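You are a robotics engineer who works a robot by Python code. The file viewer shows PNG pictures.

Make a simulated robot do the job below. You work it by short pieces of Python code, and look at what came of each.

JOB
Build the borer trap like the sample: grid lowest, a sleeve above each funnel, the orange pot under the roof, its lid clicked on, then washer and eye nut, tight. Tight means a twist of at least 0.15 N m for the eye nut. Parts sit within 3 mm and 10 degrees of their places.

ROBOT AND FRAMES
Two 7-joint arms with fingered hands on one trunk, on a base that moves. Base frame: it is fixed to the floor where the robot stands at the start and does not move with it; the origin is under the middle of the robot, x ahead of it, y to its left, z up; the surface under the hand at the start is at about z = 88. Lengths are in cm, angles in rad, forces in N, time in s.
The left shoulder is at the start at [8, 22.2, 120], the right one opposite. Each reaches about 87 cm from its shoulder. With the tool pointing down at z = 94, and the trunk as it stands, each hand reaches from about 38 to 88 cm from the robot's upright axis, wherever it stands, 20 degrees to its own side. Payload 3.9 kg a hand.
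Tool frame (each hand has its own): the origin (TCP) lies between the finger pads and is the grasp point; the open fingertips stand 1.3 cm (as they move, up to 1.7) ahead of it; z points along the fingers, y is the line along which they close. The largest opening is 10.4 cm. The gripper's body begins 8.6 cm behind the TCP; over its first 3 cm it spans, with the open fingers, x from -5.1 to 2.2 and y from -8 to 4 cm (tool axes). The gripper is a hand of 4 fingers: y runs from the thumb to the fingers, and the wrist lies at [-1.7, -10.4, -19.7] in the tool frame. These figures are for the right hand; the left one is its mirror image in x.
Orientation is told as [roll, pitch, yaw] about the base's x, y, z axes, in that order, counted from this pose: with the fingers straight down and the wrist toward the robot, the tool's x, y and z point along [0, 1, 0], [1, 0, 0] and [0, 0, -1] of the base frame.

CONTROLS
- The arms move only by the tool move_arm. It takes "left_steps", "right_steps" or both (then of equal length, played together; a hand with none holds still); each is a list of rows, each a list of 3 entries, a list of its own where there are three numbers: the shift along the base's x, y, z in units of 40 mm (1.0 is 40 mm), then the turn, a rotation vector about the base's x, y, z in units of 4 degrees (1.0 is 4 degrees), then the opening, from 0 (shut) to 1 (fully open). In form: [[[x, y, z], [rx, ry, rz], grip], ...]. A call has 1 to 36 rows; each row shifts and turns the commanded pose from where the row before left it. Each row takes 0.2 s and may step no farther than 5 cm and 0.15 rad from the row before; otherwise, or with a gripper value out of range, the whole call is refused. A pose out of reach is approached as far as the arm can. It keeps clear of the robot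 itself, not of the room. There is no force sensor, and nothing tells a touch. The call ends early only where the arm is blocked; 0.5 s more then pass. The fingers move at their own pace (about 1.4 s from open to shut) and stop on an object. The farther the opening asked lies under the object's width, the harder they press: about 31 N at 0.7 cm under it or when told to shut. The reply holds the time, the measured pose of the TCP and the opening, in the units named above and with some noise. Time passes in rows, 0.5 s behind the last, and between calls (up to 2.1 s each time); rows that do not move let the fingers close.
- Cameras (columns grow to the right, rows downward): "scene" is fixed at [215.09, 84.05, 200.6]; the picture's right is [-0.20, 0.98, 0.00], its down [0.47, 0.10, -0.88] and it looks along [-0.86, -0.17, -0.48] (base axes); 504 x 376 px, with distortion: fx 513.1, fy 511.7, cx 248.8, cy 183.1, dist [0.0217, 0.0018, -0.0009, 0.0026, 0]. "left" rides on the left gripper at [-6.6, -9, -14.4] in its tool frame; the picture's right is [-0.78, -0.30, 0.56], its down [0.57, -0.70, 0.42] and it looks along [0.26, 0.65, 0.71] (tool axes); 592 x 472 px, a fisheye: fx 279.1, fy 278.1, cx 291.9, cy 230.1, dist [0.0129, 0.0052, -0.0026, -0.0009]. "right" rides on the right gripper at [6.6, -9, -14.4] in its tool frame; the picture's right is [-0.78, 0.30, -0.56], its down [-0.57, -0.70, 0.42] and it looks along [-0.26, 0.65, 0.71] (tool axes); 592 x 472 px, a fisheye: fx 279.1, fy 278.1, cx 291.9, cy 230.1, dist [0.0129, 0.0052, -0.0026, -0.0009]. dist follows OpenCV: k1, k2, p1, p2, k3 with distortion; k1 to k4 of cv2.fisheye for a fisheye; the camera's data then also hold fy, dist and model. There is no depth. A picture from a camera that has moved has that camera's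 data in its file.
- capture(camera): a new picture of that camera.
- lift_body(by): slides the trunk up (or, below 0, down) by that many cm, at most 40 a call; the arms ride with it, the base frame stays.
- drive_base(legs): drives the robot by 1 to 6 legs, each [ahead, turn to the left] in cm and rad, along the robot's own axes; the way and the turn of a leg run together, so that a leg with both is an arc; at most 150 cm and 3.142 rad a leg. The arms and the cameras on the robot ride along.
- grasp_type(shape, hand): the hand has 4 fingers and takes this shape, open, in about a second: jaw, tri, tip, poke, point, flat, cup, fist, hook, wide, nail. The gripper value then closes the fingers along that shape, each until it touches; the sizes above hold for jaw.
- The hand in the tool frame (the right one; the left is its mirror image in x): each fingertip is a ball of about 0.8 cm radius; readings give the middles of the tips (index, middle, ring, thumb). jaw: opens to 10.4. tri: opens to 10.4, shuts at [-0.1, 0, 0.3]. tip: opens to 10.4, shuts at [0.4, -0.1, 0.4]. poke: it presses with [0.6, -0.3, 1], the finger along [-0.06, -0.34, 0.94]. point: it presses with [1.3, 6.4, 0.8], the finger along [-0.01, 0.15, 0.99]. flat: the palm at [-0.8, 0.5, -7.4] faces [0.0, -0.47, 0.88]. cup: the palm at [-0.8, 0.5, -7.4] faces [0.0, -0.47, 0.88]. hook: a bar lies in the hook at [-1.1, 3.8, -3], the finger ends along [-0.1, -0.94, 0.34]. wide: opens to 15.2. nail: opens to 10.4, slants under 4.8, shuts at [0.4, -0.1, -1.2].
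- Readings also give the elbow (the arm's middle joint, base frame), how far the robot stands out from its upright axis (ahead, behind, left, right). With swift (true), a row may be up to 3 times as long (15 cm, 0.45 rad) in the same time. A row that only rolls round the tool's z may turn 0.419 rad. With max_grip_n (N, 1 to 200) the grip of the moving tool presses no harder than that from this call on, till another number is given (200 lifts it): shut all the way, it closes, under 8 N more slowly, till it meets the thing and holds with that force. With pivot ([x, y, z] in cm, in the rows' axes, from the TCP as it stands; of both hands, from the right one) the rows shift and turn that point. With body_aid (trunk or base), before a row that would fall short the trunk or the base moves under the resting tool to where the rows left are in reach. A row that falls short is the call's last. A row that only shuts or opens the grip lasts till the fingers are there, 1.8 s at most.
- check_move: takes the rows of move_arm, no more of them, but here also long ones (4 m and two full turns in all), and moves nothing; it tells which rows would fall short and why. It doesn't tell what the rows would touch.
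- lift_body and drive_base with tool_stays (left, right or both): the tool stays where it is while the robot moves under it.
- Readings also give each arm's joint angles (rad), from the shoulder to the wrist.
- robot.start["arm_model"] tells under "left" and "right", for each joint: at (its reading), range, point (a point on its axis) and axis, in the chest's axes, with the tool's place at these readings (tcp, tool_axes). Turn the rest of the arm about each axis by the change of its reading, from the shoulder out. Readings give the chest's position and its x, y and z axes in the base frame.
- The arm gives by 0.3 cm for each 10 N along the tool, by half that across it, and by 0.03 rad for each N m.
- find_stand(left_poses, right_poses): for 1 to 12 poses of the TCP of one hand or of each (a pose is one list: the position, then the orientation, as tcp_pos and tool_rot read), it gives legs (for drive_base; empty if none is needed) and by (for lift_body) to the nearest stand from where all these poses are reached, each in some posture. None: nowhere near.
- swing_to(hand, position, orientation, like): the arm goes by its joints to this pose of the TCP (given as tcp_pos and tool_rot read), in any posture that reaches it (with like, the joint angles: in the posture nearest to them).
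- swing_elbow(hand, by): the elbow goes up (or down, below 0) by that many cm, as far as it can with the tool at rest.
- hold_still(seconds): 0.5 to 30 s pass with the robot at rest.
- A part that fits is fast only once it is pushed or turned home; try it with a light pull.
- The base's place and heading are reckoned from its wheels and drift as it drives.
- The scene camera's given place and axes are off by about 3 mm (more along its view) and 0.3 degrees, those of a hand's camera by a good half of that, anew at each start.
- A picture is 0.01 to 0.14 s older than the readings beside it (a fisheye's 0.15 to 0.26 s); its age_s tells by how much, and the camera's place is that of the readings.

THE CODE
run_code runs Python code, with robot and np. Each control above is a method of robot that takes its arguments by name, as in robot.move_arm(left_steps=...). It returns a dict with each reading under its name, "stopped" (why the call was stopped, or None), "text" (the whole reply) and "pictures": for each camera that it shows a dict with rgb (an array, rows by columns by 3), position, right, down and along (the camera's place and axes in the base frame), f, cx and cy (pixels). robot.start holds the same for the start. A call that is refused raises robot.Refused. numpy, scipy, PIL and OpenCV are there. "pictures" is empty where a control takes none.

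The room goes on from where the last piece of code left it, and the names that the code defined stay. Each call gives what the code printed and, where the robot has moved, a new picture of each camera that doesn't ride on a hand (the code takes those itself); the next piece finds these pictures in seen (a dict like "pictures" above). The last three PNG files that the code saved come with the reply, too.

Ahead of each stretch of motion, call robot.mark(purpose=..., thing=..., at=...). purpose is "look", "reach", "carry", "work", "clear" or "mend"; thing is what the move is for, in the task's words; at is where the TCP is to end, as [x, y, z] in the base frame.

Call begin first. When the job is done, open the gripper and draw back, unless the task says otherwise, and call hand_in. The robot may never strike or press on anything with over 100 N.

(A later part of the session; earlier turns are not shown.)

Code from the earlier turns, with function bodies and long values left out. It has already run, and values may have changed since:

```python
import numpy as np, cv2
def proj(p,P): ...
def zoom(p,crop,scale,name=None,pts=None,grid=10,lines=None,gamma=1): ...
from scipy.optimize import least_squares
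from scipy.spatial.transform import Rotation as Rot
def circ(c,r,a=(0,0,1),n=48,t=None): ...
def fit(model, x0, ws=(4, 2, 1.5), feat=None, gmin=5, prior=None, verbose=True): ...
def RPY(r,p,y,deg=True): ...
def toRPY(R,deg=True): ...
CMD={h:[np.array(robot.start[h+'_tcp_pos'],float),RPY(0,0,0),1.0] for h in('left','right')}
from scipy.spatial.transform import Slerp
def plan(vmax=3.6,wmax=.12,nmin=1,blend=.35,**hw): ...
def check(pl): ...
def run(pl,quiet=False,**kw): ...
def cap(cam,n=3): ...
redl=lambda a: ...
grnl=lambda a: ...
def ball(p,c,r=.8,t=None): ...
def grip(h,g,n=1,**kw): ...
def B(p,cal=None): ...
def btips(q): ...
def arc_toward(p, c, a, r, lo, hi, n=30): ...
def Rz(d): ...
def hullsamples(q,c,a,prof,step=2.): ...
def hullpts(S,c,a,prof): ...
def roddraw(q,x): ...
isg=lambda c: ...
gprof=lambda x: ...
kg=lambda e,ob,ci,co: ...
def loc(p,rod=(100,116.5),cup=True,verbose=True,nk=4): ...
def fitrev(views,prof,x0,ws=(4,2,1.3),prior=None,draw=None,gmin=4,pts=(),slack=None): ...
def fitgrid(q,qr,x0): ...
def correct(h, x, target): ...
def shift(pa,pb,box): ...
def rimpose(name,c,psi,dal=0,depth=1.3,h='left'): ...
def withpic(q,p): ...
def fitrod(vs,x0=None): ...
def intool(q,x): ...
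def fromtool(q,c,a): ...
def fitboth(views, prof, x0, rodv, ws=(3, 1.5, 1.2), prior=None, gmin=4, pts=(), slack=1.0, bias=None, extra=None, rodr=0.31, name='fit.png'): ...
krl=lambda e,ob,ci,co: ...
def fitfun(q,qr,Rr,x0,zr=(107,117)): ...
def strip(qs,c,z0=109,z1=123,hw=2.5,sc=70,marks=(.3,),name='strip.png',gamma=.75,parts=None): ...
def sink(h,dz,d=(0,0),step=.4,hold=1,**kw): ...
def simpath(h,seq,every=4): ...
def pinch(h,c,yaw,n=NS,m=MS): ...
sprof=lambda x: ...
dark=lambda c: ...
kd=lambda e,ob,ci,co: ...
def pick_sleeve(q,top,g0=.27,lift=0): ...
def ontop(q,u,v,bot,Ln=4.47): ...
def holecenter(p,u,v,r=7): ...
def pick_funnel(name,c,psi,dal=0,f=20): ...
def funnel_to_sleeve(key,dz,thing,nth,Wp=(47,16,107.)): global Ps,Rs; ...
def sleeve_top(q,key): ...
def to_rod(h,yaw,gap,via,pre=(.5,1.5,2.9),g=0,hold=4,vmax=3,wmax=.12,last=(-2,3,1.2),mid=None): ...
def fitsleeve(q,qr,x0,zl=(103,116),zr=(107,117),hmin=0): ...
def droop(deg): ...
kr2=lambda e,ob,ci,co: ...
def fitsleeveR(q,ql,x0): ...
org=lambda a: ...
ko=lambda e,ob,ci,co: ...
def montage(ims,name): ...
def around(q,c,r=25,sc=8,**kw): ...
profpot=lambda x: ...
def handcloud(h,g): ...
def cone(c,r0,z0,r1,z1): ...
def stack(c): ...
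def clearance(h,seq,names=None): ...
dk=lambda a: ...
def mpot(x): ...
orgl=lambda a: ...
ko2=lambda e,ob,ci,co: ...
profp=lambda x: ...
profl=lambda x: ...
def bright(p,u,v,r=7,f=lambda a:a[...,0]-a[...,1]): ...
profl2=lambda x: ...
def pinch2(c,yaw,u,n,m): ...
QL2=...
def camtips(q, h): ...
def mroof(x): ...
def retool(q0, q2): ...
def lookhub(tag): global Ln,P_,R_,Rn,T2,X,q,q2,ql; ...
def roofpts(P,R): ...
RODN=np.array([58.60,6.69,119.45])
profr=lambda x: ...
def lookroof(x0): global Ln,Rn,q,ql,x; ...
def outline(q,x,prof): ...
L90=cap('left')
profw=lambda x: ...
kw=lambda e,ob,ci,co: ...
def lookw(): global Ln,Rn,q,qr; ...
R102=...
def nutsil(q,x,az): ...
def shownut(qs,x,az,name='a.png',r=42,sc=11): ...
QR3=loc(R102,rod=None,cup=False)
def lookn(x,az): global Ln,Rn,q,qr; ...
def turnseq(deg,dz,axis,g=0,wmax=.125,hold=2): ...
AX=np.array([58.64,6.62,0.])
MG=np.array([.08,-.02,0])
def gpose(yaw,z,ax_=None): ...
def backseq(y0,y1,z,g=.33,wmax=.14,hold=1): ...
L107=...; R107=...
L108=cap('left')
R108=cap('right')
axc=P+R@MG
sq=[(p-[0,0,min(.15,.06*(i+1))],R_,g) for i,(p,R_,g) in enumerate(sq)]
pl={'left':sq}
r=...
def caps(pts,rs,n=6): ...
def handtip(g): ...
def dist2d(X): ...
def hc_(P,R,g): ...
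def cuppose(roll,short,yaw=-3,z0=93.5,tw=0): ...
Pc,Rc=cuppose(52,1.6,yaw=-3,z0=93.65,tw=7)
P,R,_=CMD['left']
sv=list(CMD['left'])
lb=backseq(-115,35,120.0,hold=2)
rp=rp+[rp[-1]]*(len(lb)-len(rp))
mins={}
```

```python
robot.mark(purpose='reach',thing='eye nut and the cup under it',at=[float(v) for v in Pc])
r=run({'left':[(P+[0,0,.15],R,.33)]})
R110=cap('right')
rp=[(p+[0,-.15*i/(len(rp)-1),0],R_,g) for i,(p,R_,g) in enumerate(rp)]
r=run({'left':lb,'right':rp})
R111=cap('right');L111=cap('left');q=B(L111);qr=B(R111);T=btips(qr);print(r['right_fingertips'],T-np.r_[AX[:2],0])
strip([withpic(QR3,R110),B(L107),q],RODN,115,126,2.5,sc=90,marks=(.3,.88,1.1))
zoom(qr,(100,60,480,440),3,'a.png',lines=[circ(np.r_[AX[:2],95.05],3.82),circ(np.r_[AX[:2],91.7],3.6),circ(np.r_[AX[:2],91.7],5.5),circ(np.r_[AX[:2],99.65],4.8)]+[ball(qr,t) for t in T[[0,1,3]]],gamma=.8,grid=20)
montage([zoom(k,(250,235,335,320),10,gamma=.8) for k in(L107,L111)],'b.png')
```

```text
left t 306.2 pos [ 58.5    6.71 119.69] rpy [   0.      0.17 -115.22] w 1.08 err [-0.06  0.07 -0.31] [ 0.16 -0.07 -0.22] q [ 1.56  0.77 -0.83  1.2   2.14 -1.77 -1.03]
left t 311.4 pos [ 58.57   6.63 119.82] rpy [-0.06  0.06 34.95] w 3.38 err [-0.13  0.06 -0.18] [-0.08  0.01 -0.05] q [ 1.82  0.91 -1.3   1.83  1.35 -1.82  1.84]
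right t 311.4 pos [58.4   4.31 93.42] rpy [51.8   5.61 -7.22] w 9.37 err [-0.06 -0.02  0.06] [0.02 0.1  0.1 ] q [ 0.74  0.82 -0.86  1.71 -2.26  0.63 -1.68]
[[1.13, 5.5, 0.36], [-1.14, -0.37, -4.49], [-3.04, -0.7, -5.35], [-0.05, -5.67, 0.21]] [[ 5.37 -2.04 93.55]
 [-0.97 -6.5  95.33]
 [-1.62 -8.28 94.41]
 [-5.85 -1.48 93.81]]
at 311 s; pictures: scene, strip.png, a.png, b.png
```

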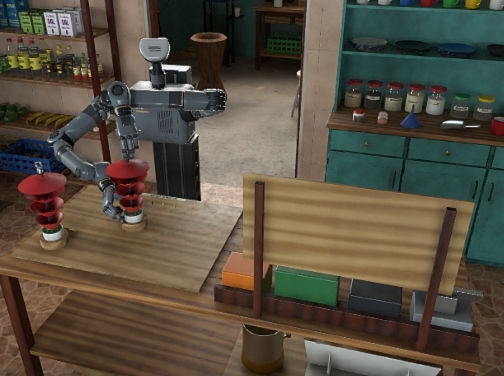

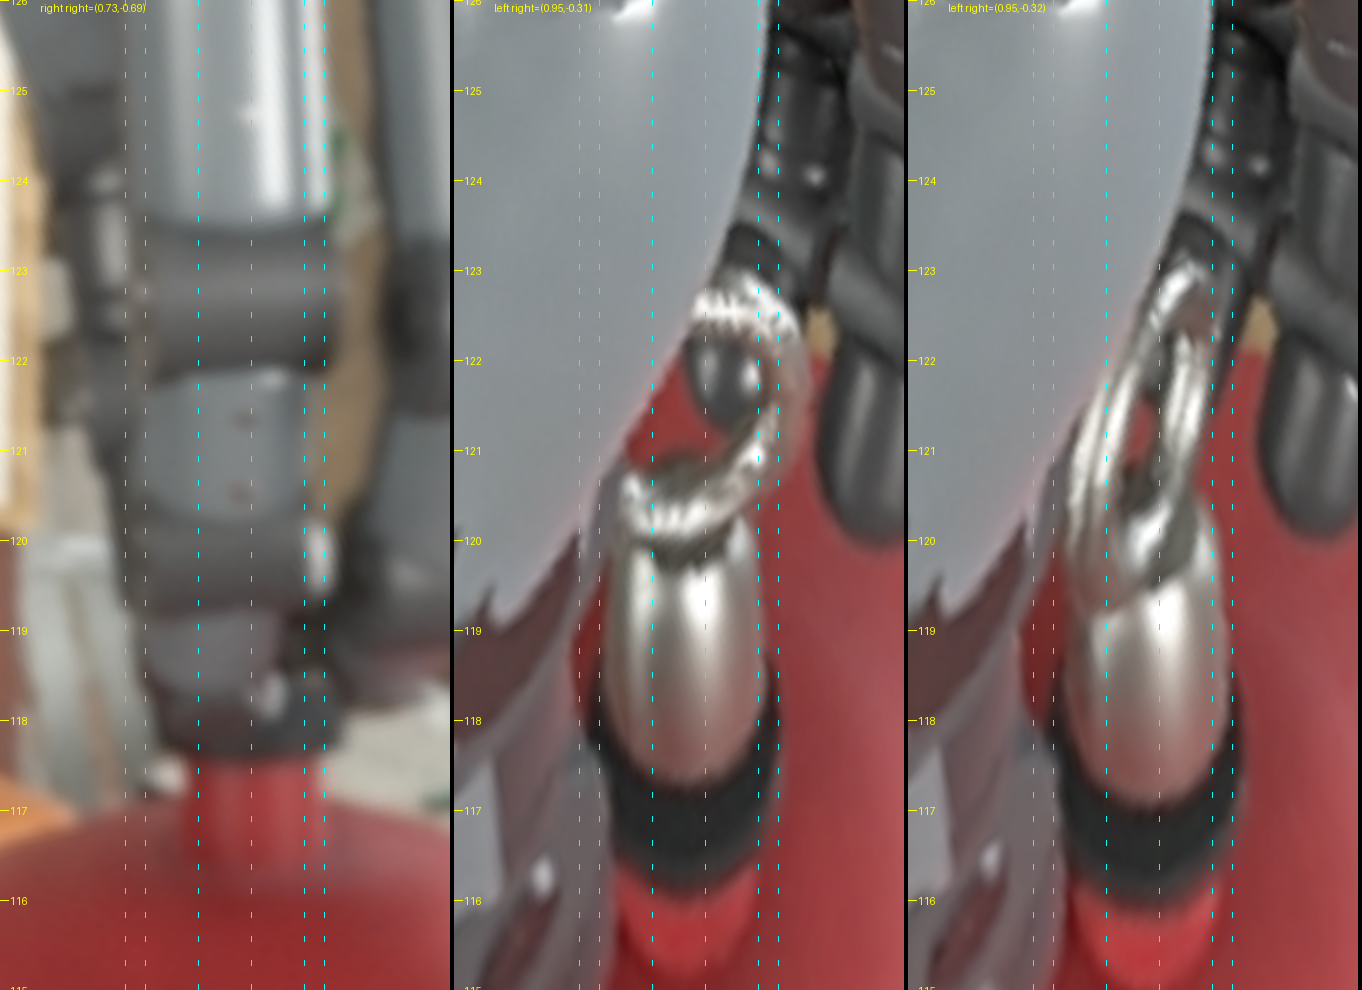

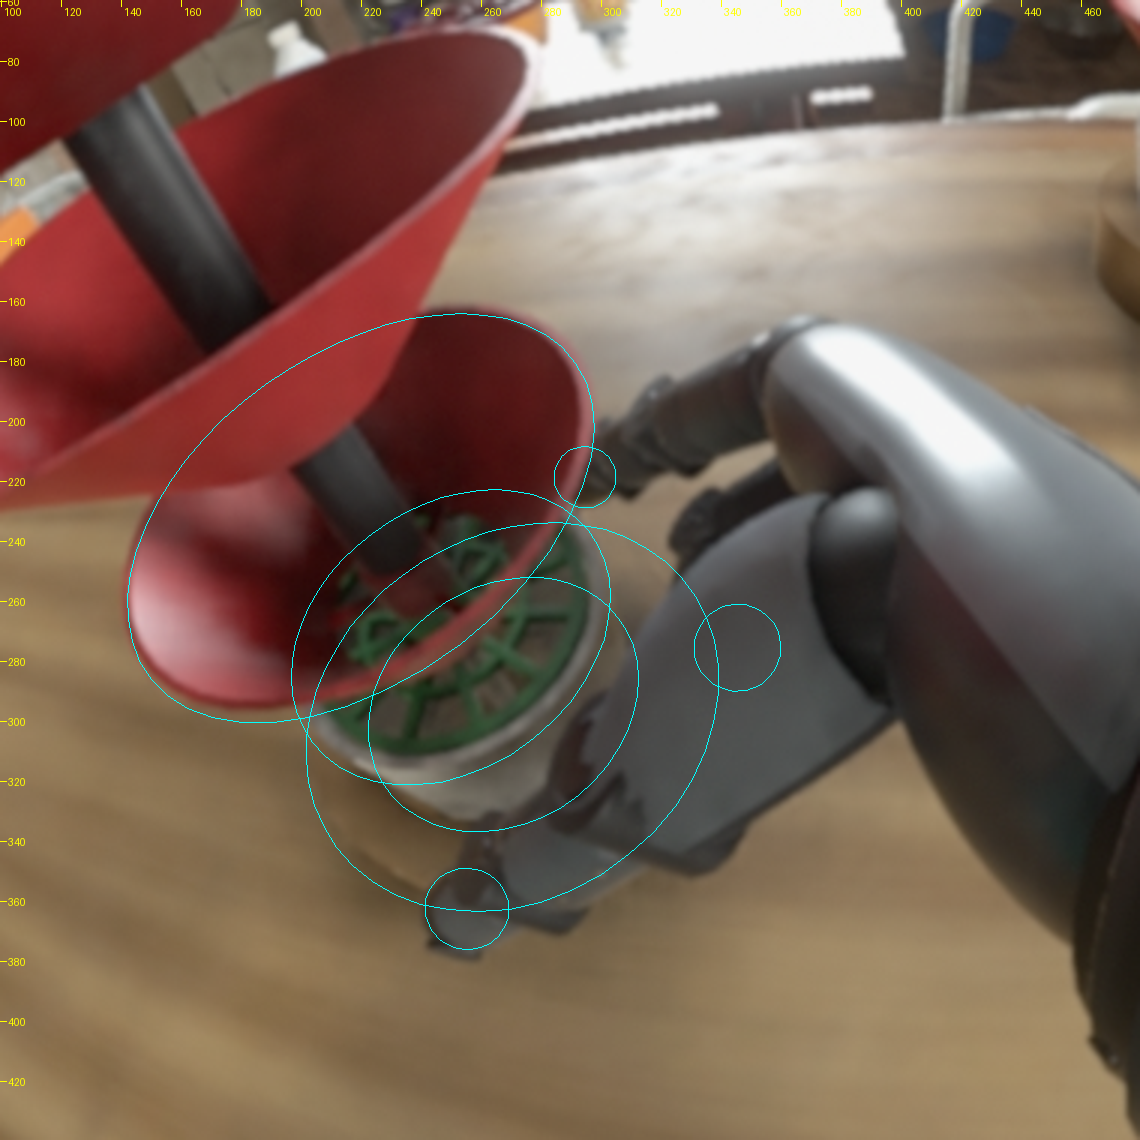

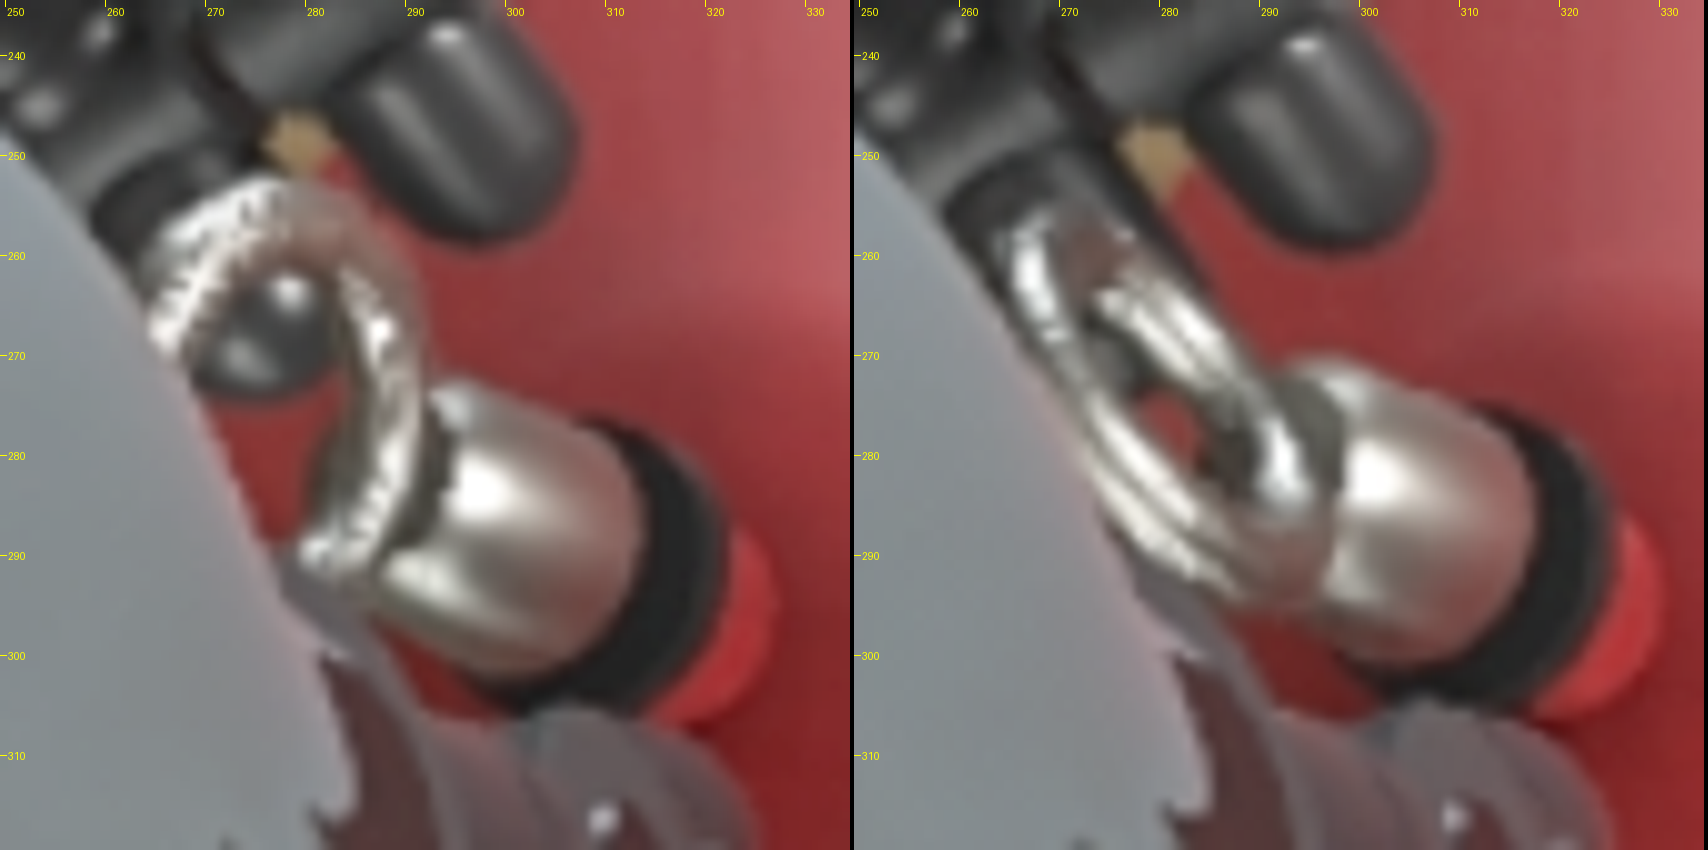

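```python
def gapfit(Lp_,name=None,x0=(58.62,6.64,118.6)):
    q=B(Lp_)
    def model(x):
        cn=np.r_[x[0],x[1],x[2]];cw=np.r_[x[3],x[4],117.78]
        return [(q,arc_toward(q,cn,(0,0,1),.87,-62,62,25)),(q,arc_toward(q,cw,(0,0,1),1.1,-25,70,25))]
    x=fit(model,np.r_[x0,x0[:2]],ws=(3,1.5,1.2),prior=lambda x:np.r_[(x[3:5]-x[:2])/.005],verbose=False)
    print('axis',x[:2],'nut bottom',round(x[2],3),'gap',round(x[2]-118.13,3))
    return x,zoom(q,(285,262,340,312),14,lines=[m[1] for m in model(x)],gamma=.7)
xa,ia=gapfit(L107);xb,ib=gapfit(L111,x0=(58.55,6.5,118.55));montage([ia,ib],'a.png')
def mcup(x):
    c=np.r_[x[:2],x[2]]
    return [(qr,arc_toward(qr,c,(0,0,1),3.5,-75,65,40),grnl),(qr,arc_toward(qr,np.r_[x[3:5],99.65],(0,0,1),4.8,-100,-25,20),redl),(qr,arc_toward(qr,np.r_[x[3:5],99.65],(0,0,1),4.8,60,140,20),redl)]
xcup=fit(mcup,[58.8,6.75,95.0,58.8,6.75],ws=(5,2,1.5),prior=lambda x:np.r_[(x[2]-95.0)/.05,(x[3:5]-x[:2])/.1]);print(xcup)
zoom(qr,(130,150,330,390),4,'b.png',lines=[m[1] for m in mcup(xcup)]+[circ(xcup[:3],3.82),circ(np.r_[xcup[:2],91.7],3.6),circ(np.r_[xcup[:2],91.7],5.5)],gamma=.8,grid=20)
```

```text
axis [58.65  6.68] nut bottom 118.602 gap 0.472
axis [58.7   6.56] nut bottom 118.543 gap 0.413
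   n 71 med res 0.27
[58.97  6.82 95.   58.87  6.62]
at 311 s; pictures: a.png, b.png
```

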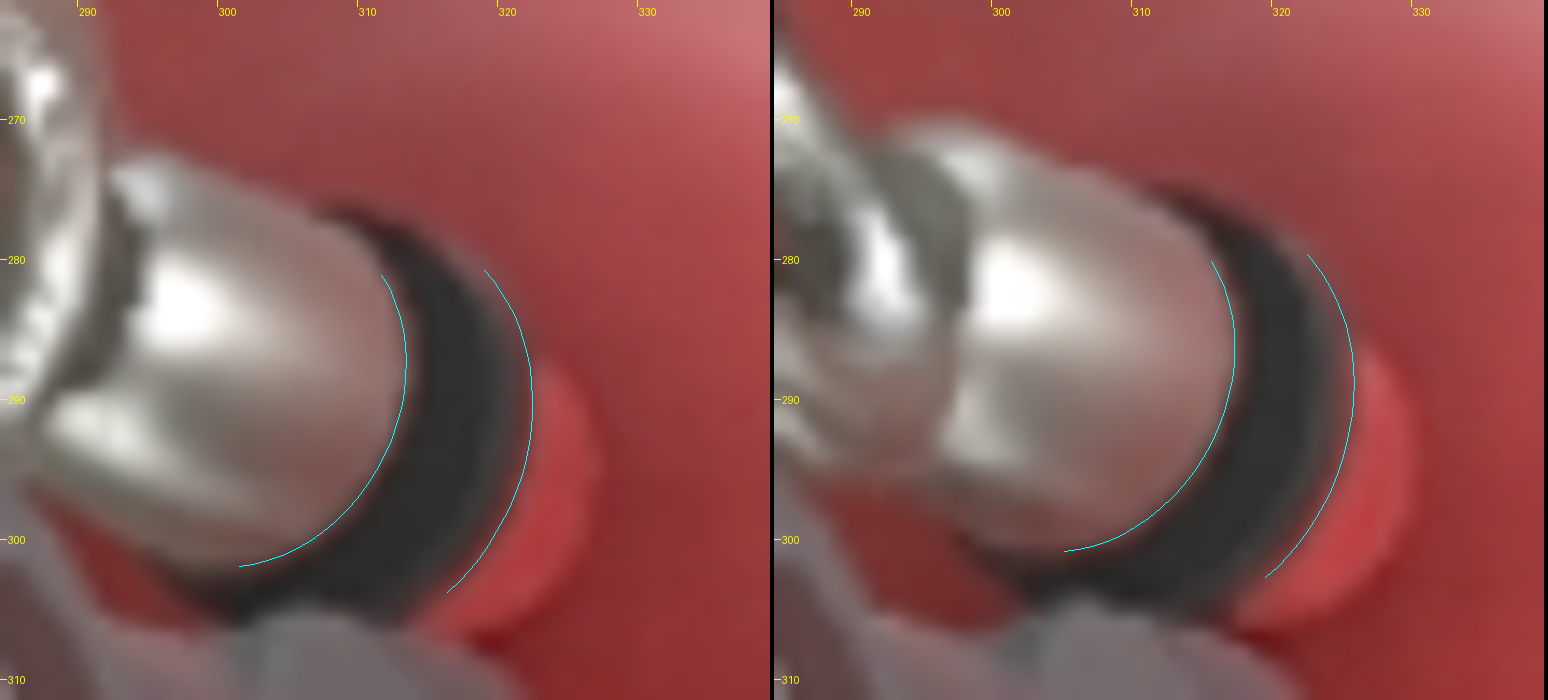

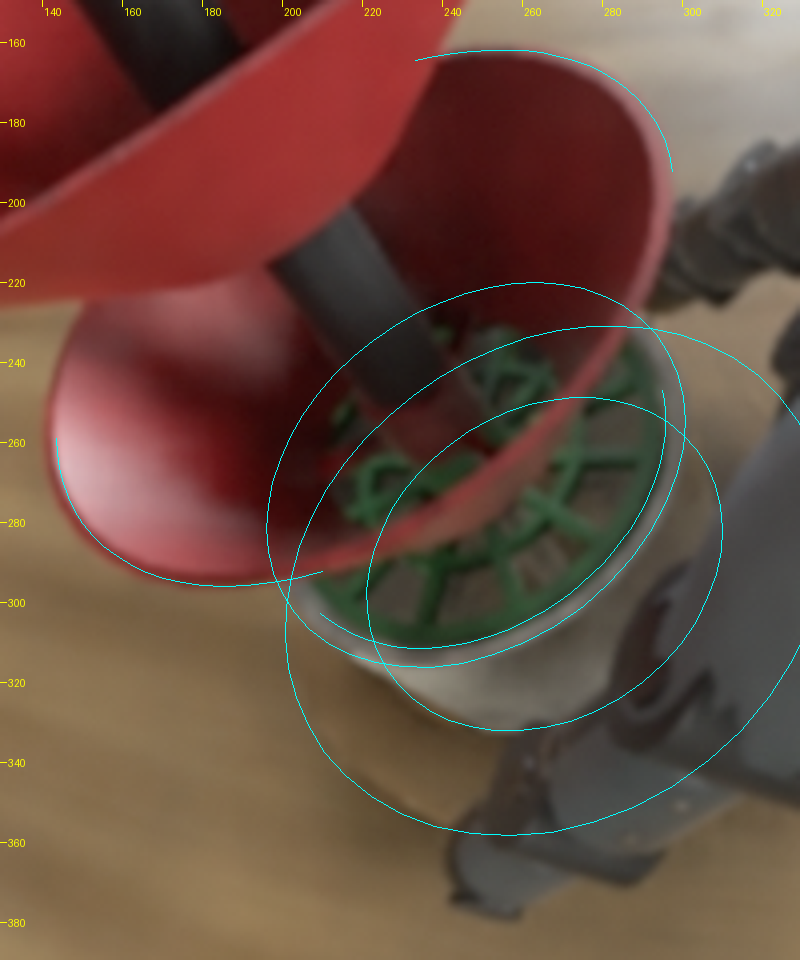

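```python
robot.mark(purpose='work',thing='eye nut',at=[58.6,6.6,119.7])
Pl,Rl,_=CMD['left'];Pr,Rr,_=CMD['right'];d=np.array([.52,.22,0])
r=run({'left':[(Pl+[.1,-.08,0],Rl,0)]*4,'right':[(Pr+d*s,Rr,g) for s,g in((.5,.9),(1,.86),(1,.84),(1,.84))]},max_grip_n=10)
R112=cap('right');qr=B(R112);T=btips(qr)
xcup=fit(mcup,xcup,ws=(4,2,1.5),prior=lambda x:np.r_[(x[2]-95.0)/.05,(x[3:5]-x[:2])/.1]);print(xcup,T[[0,3]]-np.r_[xcup[:2],0],r['right_fingertips'])
zoom(qr,(130,150,330,390),4,'b.png',lines=[m[1] for m in mcup(xcup)]+[circ(xcup[:3],3.82),circ(np.r_[xcup[:2],91.7],3.6)]+[ball(qr,t) for t in T[[0,3]]],gamma=.8,grid=20)
```

```text
left t 313.0 pos [ 58.82   6.48 119.82] rpy [-0.06  0.   34.78] w 0.77 err [ 0.02 -0.01 -0.18] [-0.05 -0.03 -0.22] q [ 1.82  0.9  -1.3   1.83  1.35 -1.82  1.83]
right t 313.0 pos [58.77  4.45 93.41] rpy [51.8   5.61 -7.22] w 8.57 err [-0.21 -0.1   0.05] [0.02 0.1  0.1 ] q [ 0.76  0.81 -0.86  1.69 -2.25  0.62 -1.69]
   n 73 med res 0.5
[58.96  6.83 94.99 58.87  6.65] [[ 4.99 -2.   93.56]
 [-5.28 -1.43 93.68]] [[1.11, 4.92, 0.36], [-1.09, -0.45, -4.59], [-3.04, -0.7, -5.35], [-0.02, -5.31, 0.34]]
at 313 s; pictures: scene, b.png
```

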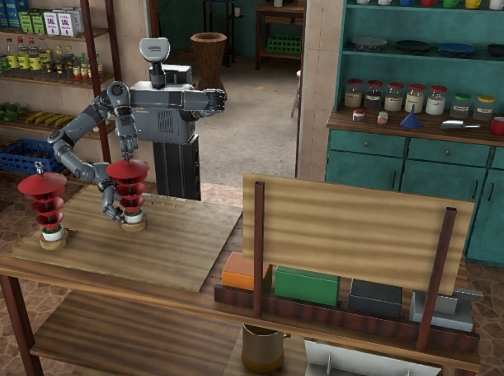

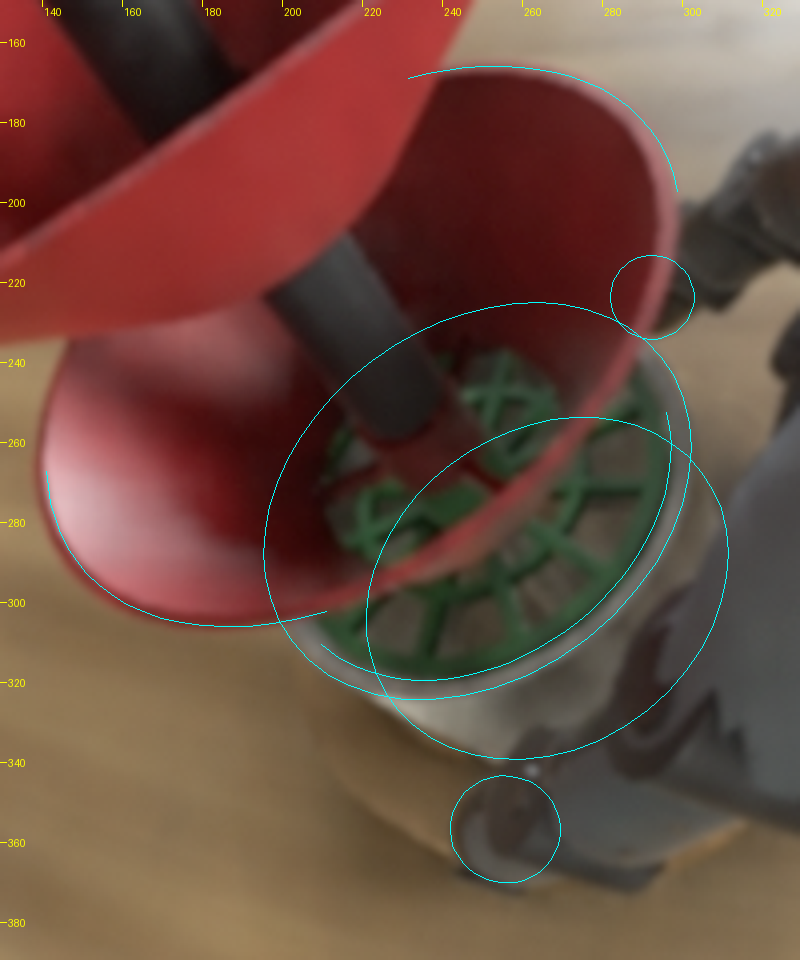

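```python
L112=cap('left')
r=grip('right',0,5,max_grip_n=10)
R113=cap('right');L113=cap('left');qr=B(R113);T=btips(qr);print(T[[0,3]]-np.r_[xcup[:2],0],r['right_fingertips'],r['left_fingertips'],r['left_tcp_pos'])
montage([zoom(k,(130,150,330,390),4,gamma=.8,grid=20) for k in(R112,R113)],'b.png')
montage([zoom(k,(250,235,335,320),10,gamma=.8) for k in(L112,L113)],'a.png')
```

```text
right t 315.5 pos [58.79  4.45 93.4 ] rpy [51.8   5.67 -7.16] w 5.62 err [-0.19 -0.1   0.04] [0.02 0.16 0.16] q [ 0.76  0.81 -0.86  1.69 -2.25  0.62 -1.69]
[[ 3.33 -1.85 93.65]
 [-3.93 -1.68 93.49]] [[1.03, 3.23, 0.35], [-1.12, -0.31, -5.45], [-2.99, -0.57, -6.35], [-0.11, -3.95, 0.3]] [[-0.78, 0.89, 0.37], [1.11, 1.14, 0.28], [2.99, -0.38, -6.52], [-0.04, -1.08, 0.15]] [58.77, 6.47, 119.8]
at 316 s; pictures: scene, b.png, a.png
```

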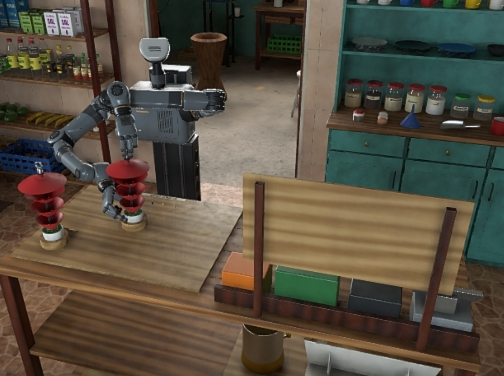

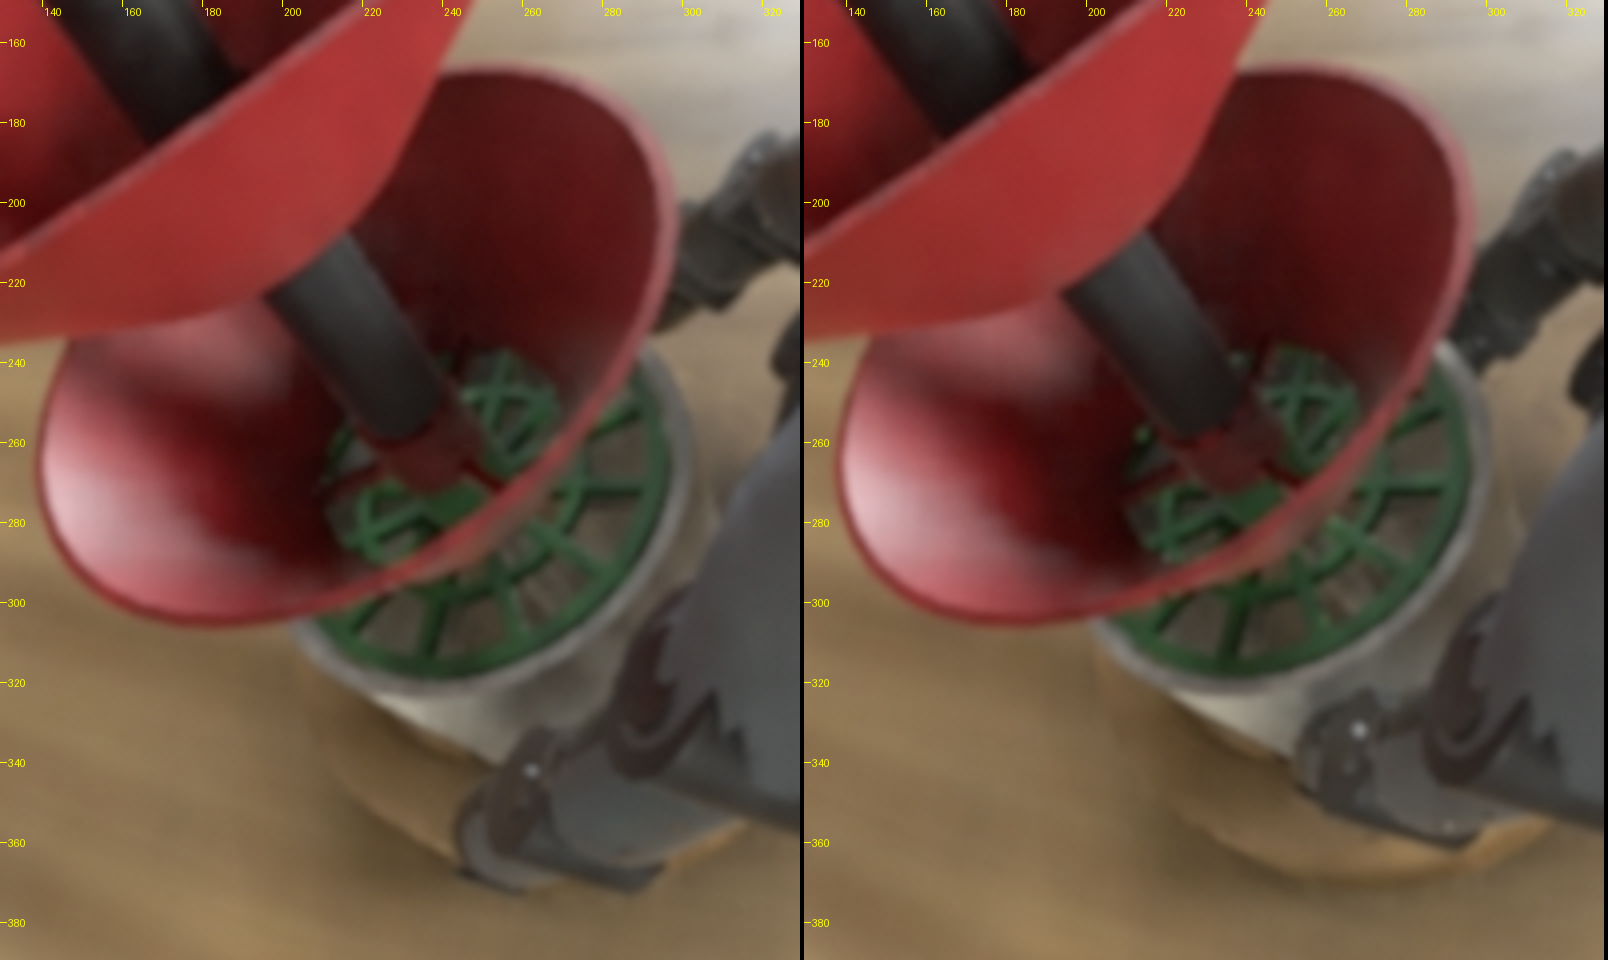

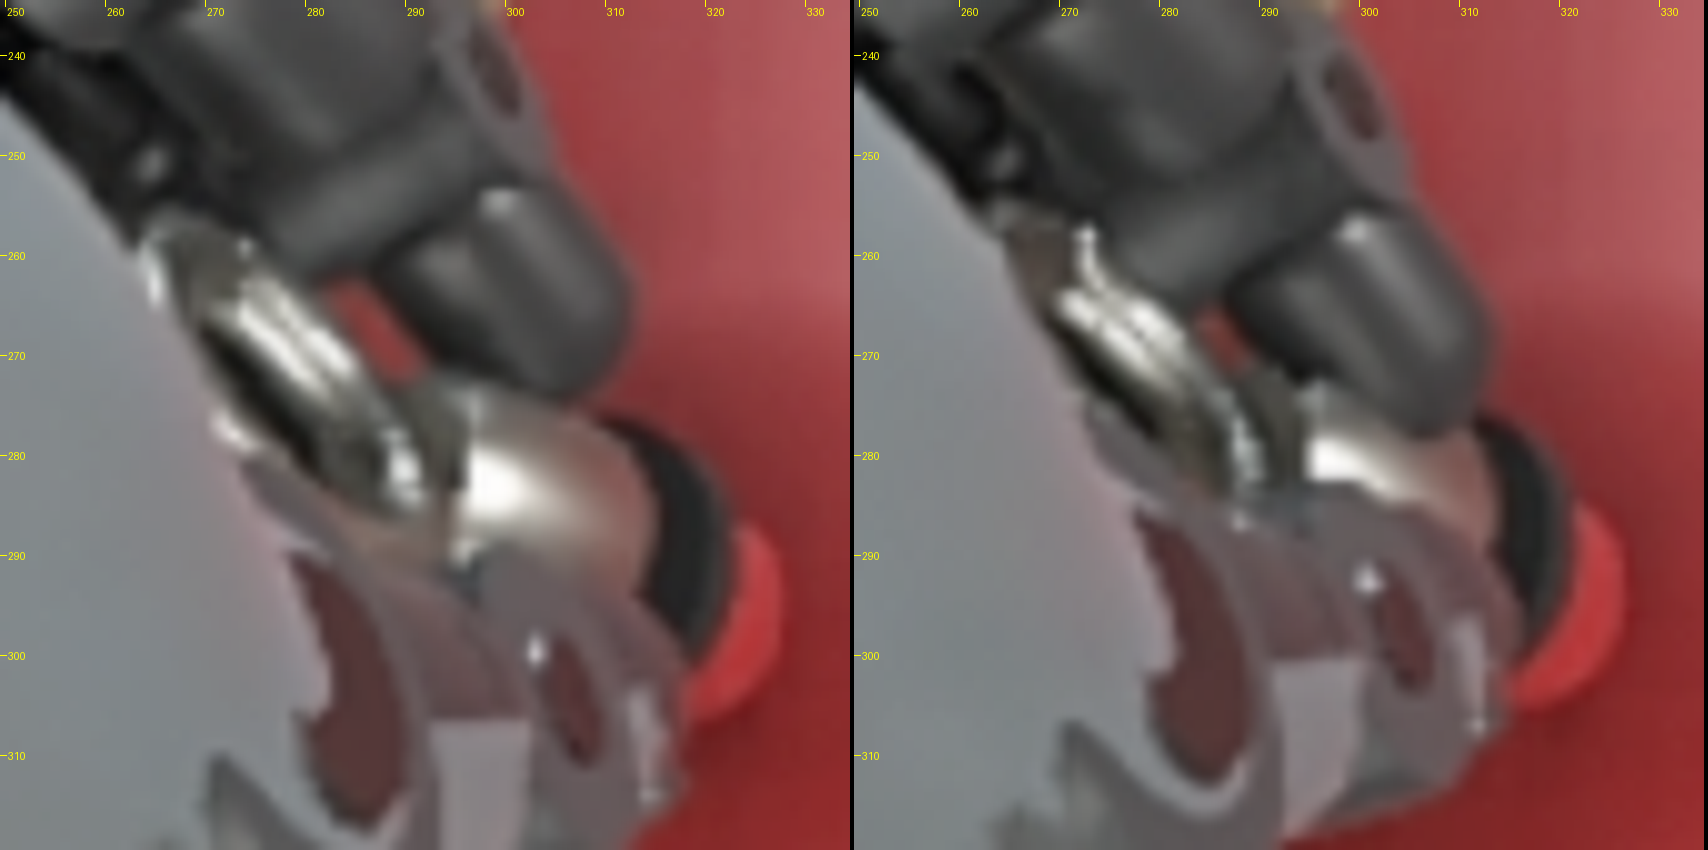

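```python
def stroke(deg,dz=-.08,press=.08,side=(-.05,.15),wmax=.145,**kw):
    P,R,_=CMD['left'];sq=turnseq(deg,dz,P+R@MG,wmax=wmax,hold=1);n=len(sq)
    sq=[(p+np.r_[side,0]*min(1,(i+1)/(n-1))*abs(deg)/155-[0,0,min(press,.05*(i+1))],R_,g) for i,(p,R_,g) in enumerate(sq)]
    robot.mark(purpose='work',thing='eye nut',at=[float(v) for v in sq[-1][0]])
    return run({'left':sq},**kw)
def swingback(y1,z,ax_):
    global AX
    P,R,_=CMD['left'];y0=toRPY(R)[2]
    robot.mark(purpose='reach',thing='eye nut',at=[float(ax_[0]),float(ax_[1]),float(z)])
    P1=np.r_[P[:2],z];run({'left':[(P1,R,.2),(P1,R,.33)]},quiet=True)
    sv=AX;AX=np.r_[ax_[:2],0];sq=backseq(y0,y1,z,wmax=.148,hold=2);AX=sv
    return run({'left':sq})
r=stroke(-155)
L114=cap('left');R114=cap('right');print(r['left_fingertips'],r['right_fingertips'])
r=swingback(40,119.95,[58.72,6.56])
L115=cap('left');R115=cap('right');xg,ig=gapfit(L115,x0=(58.7,6.56,118.48))
montage([zoom(k,(250,235,335,320),7,gamma=.8) for k in(L113,L114,L115)],'a.png')
montage([zoom(k,(130,150,330,390),3,gamma=.8,grid=20) for k in(R113,R114,R115)],'b.png');ig.save('c.png')
```

```text
left t 320.2 pos [ 58.67   6.62 119.52] rpy [   0.11    0.11 -120.55] w 0.62 err [ 0.06 -0.09 -0.32] [ 0.04 -0.16 -0.55] q [ 1.59  0.73 -0.84  1.13  2.15 -1.83 -1.12]
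[[-0.62, 0.81, 0.27], [1.07, 0.91, 0.31], [2.99, -0.38, -6.52], [-0.12, -0.73, 0.08]] [[1.04, 3.19, 0.43], [-1.1, -0.19, -5.71], [-3.02, -0.49, -6.36], [-0.11, -3.95, 0.3]]
left t 326.6 pos [ 58.79   6.41 119.79] rpy [-0.    0.17 39.82] w 3.65 err [ 0.   -0.1  -0.16] [-0.11  0.13 -0.18] q [ 1.9   0.89 -1.38  1.8   1.42 -1.82  1.92]
axis [58.74  6.33] nut bottom 119.054 gap 0.924
at 327 s; pictures: scene, a.png, b.png, c.png
```

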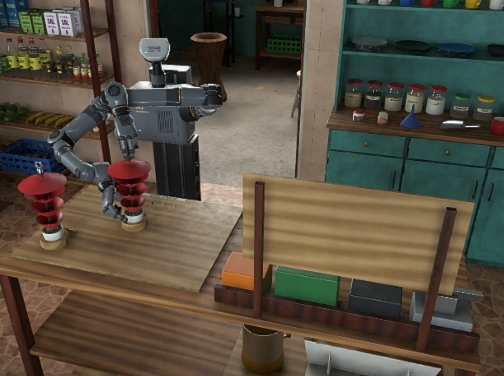

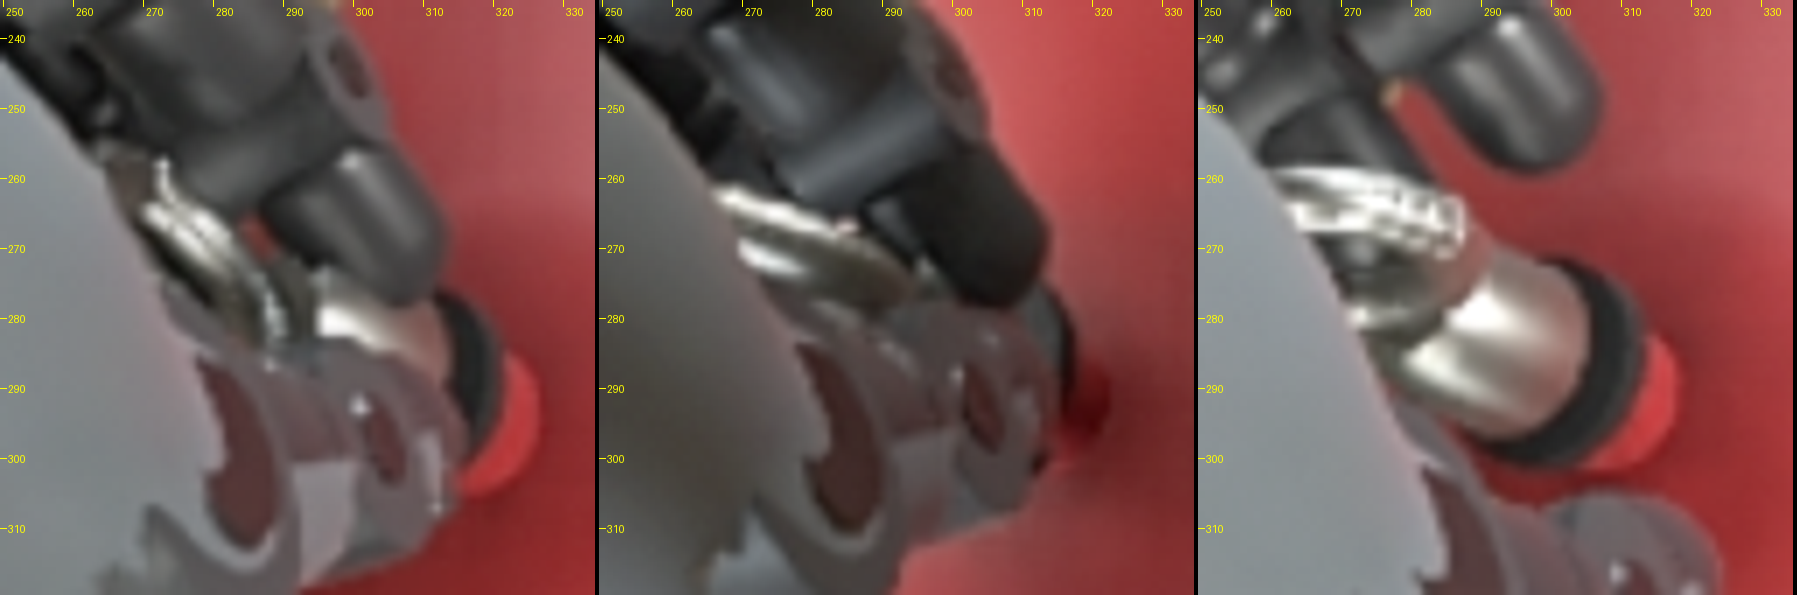

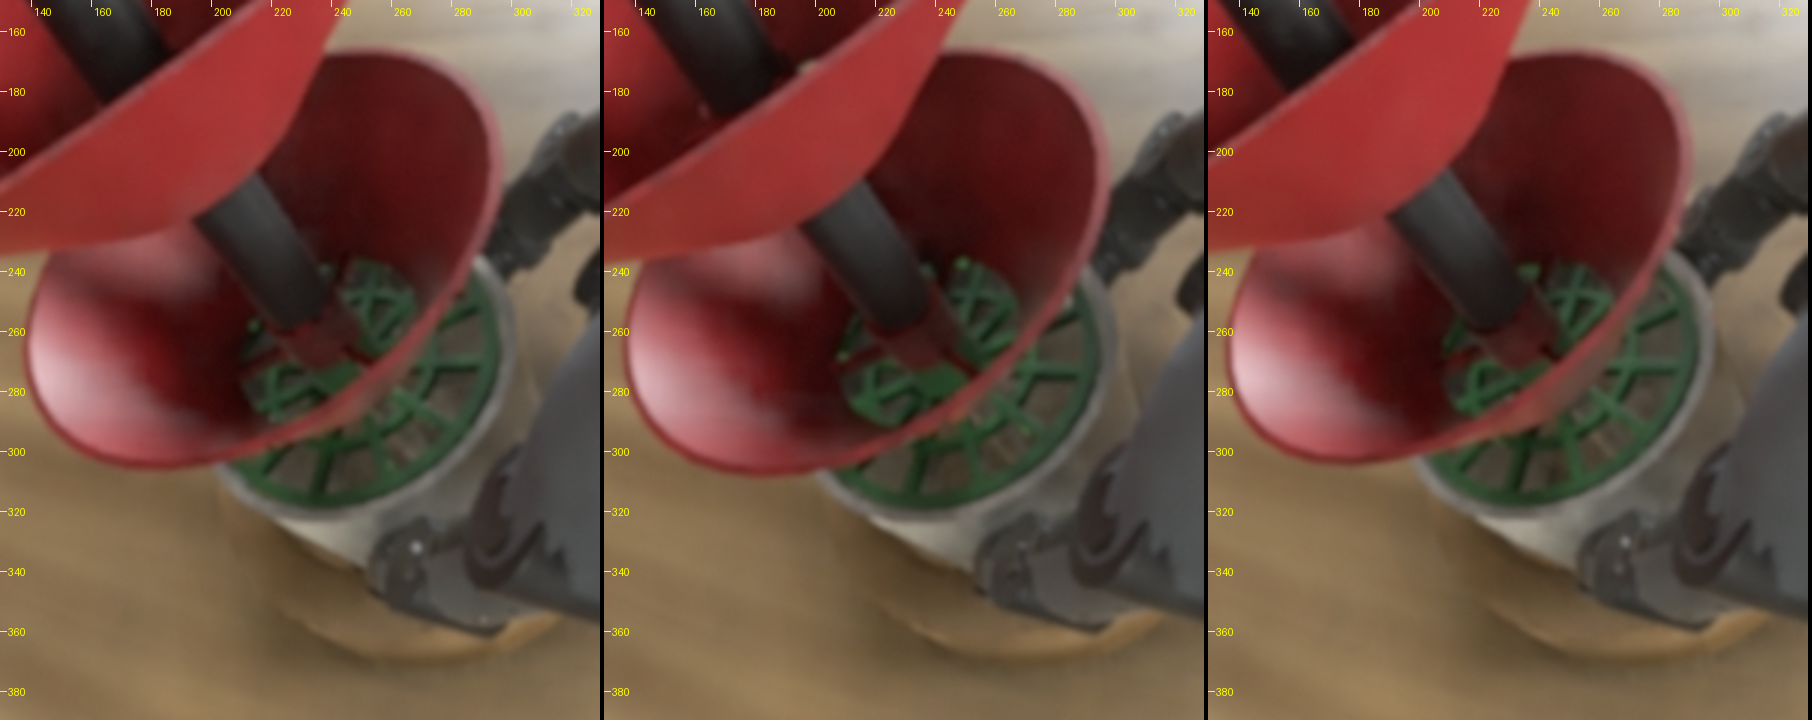

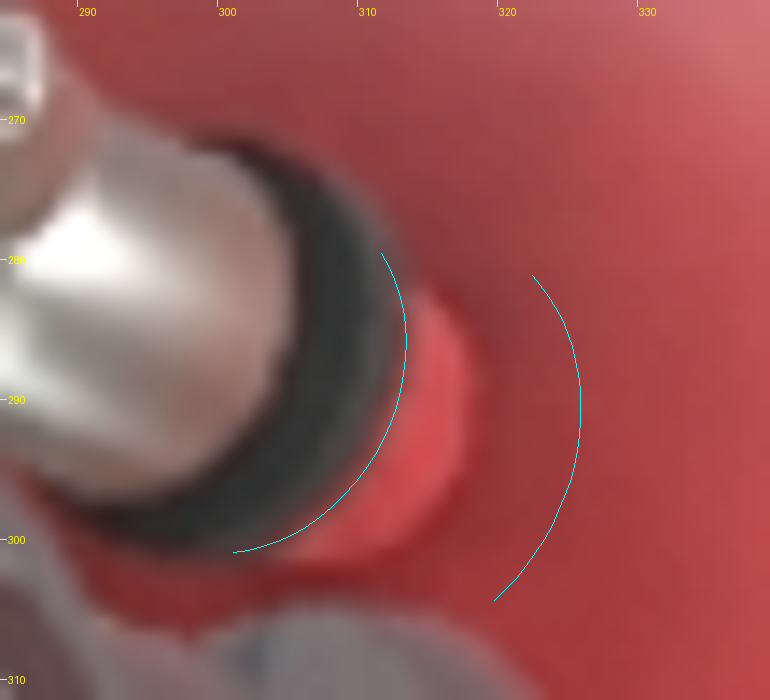

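```python
def washer_guess(Lp_):
    q=B(Lp_);a=Lp_['rgb'].astype(float);Y,X=np.mgrid[:472,:592]
    m=(a.max(2)<62)&(np.abs(a[...,0]-a[...,1])<9)&(X>292)&(X<335)&(Y>268)&(Y<304)
    from scipy.ndimage import label
    lb_,n=label(m);best=None
    for i in range(1,n+1):
        k=lb_==i
        if k.sum()>40 and (best is None or X[k].max()+.3*Y[k].mean()>X[best].max()+.3*Y[best].mean()):best=k
    v=Y[best];u=X[best];sel=(v>283)&(v<292);ue=u[sel].max()+2.2;ve=(v.min()+v.max())/2+0
    return ue,ve
def gapfit2(Lp_,u_edge,v_mid,zb=118.48):
    q=B(Lp_);x=least_squares(lambda c:(lambda u:np.r_[u[:,0].max()-u_edge,u[np.argmax(u[:,0]),1]-v_mid])(proj(q,circ(np.r_[c,117.78],1.1,n=720))),[58.7,6.6],diff_step=1e-3).x
    return gapfit(Lp_,x0=(x[0],x[1],zb))
print(washer_guess(L115))
xg,ig=gapfit2(L115,313.7,285.5)
q=B(L115);ims=[around(q,np.r_[xg[:2],120.1],36,8,lines=nutsil(q,np.r_[xg[:3],0,.02],az),gamma=.8) for az in(-20,-8,4)]
montage(ims,'a.png');ig.save('c.png')
```

```text
(np.float64(313.2), np.float64(287.5))
axis [58.99  7.39] nut bottom 118.504 gap 0.374
at 327 s; pictures: a.png, c.png
```

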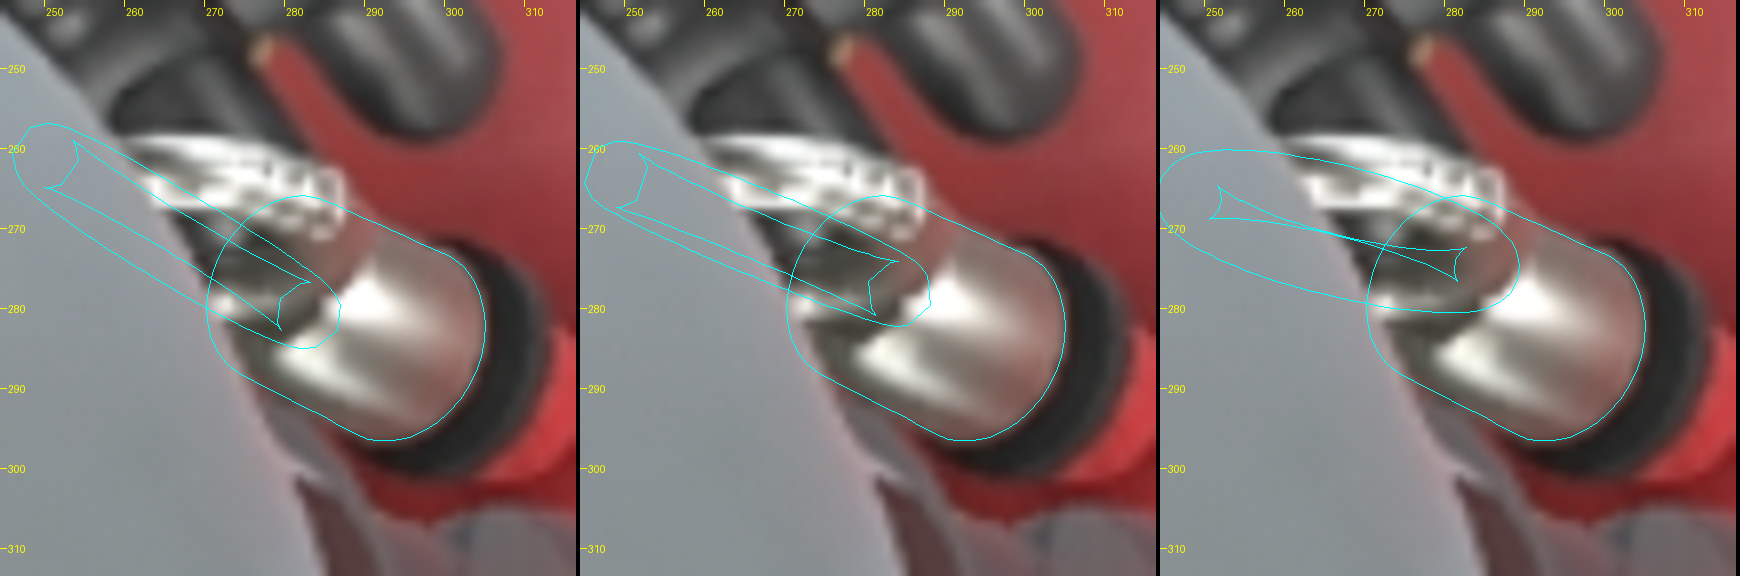

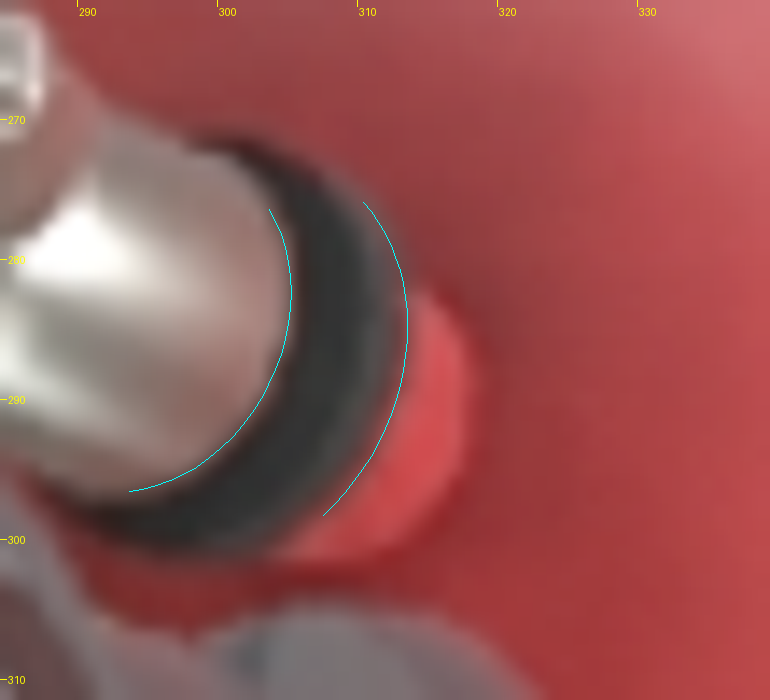

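```python
ims=[around(q,np.r_[xg[:2],120.1],36,8,lines=nutsil(q,np.r_[xg[:3],0.005,.025],az),gamma=.8) for az in(11,17,24)]
montage(ims,'a.png')
q1=B(L111);ims=[around(q1,np.r_[xb[:2],120.1],36,8,lines=nutsil(q1,np.r_[xb[:3],0,0],az),gamma=.8) for az in(-66,-58,-50)]
montage(ims,'b.png')
```

```text
at 327 s; pictures: a.png, b.png
```

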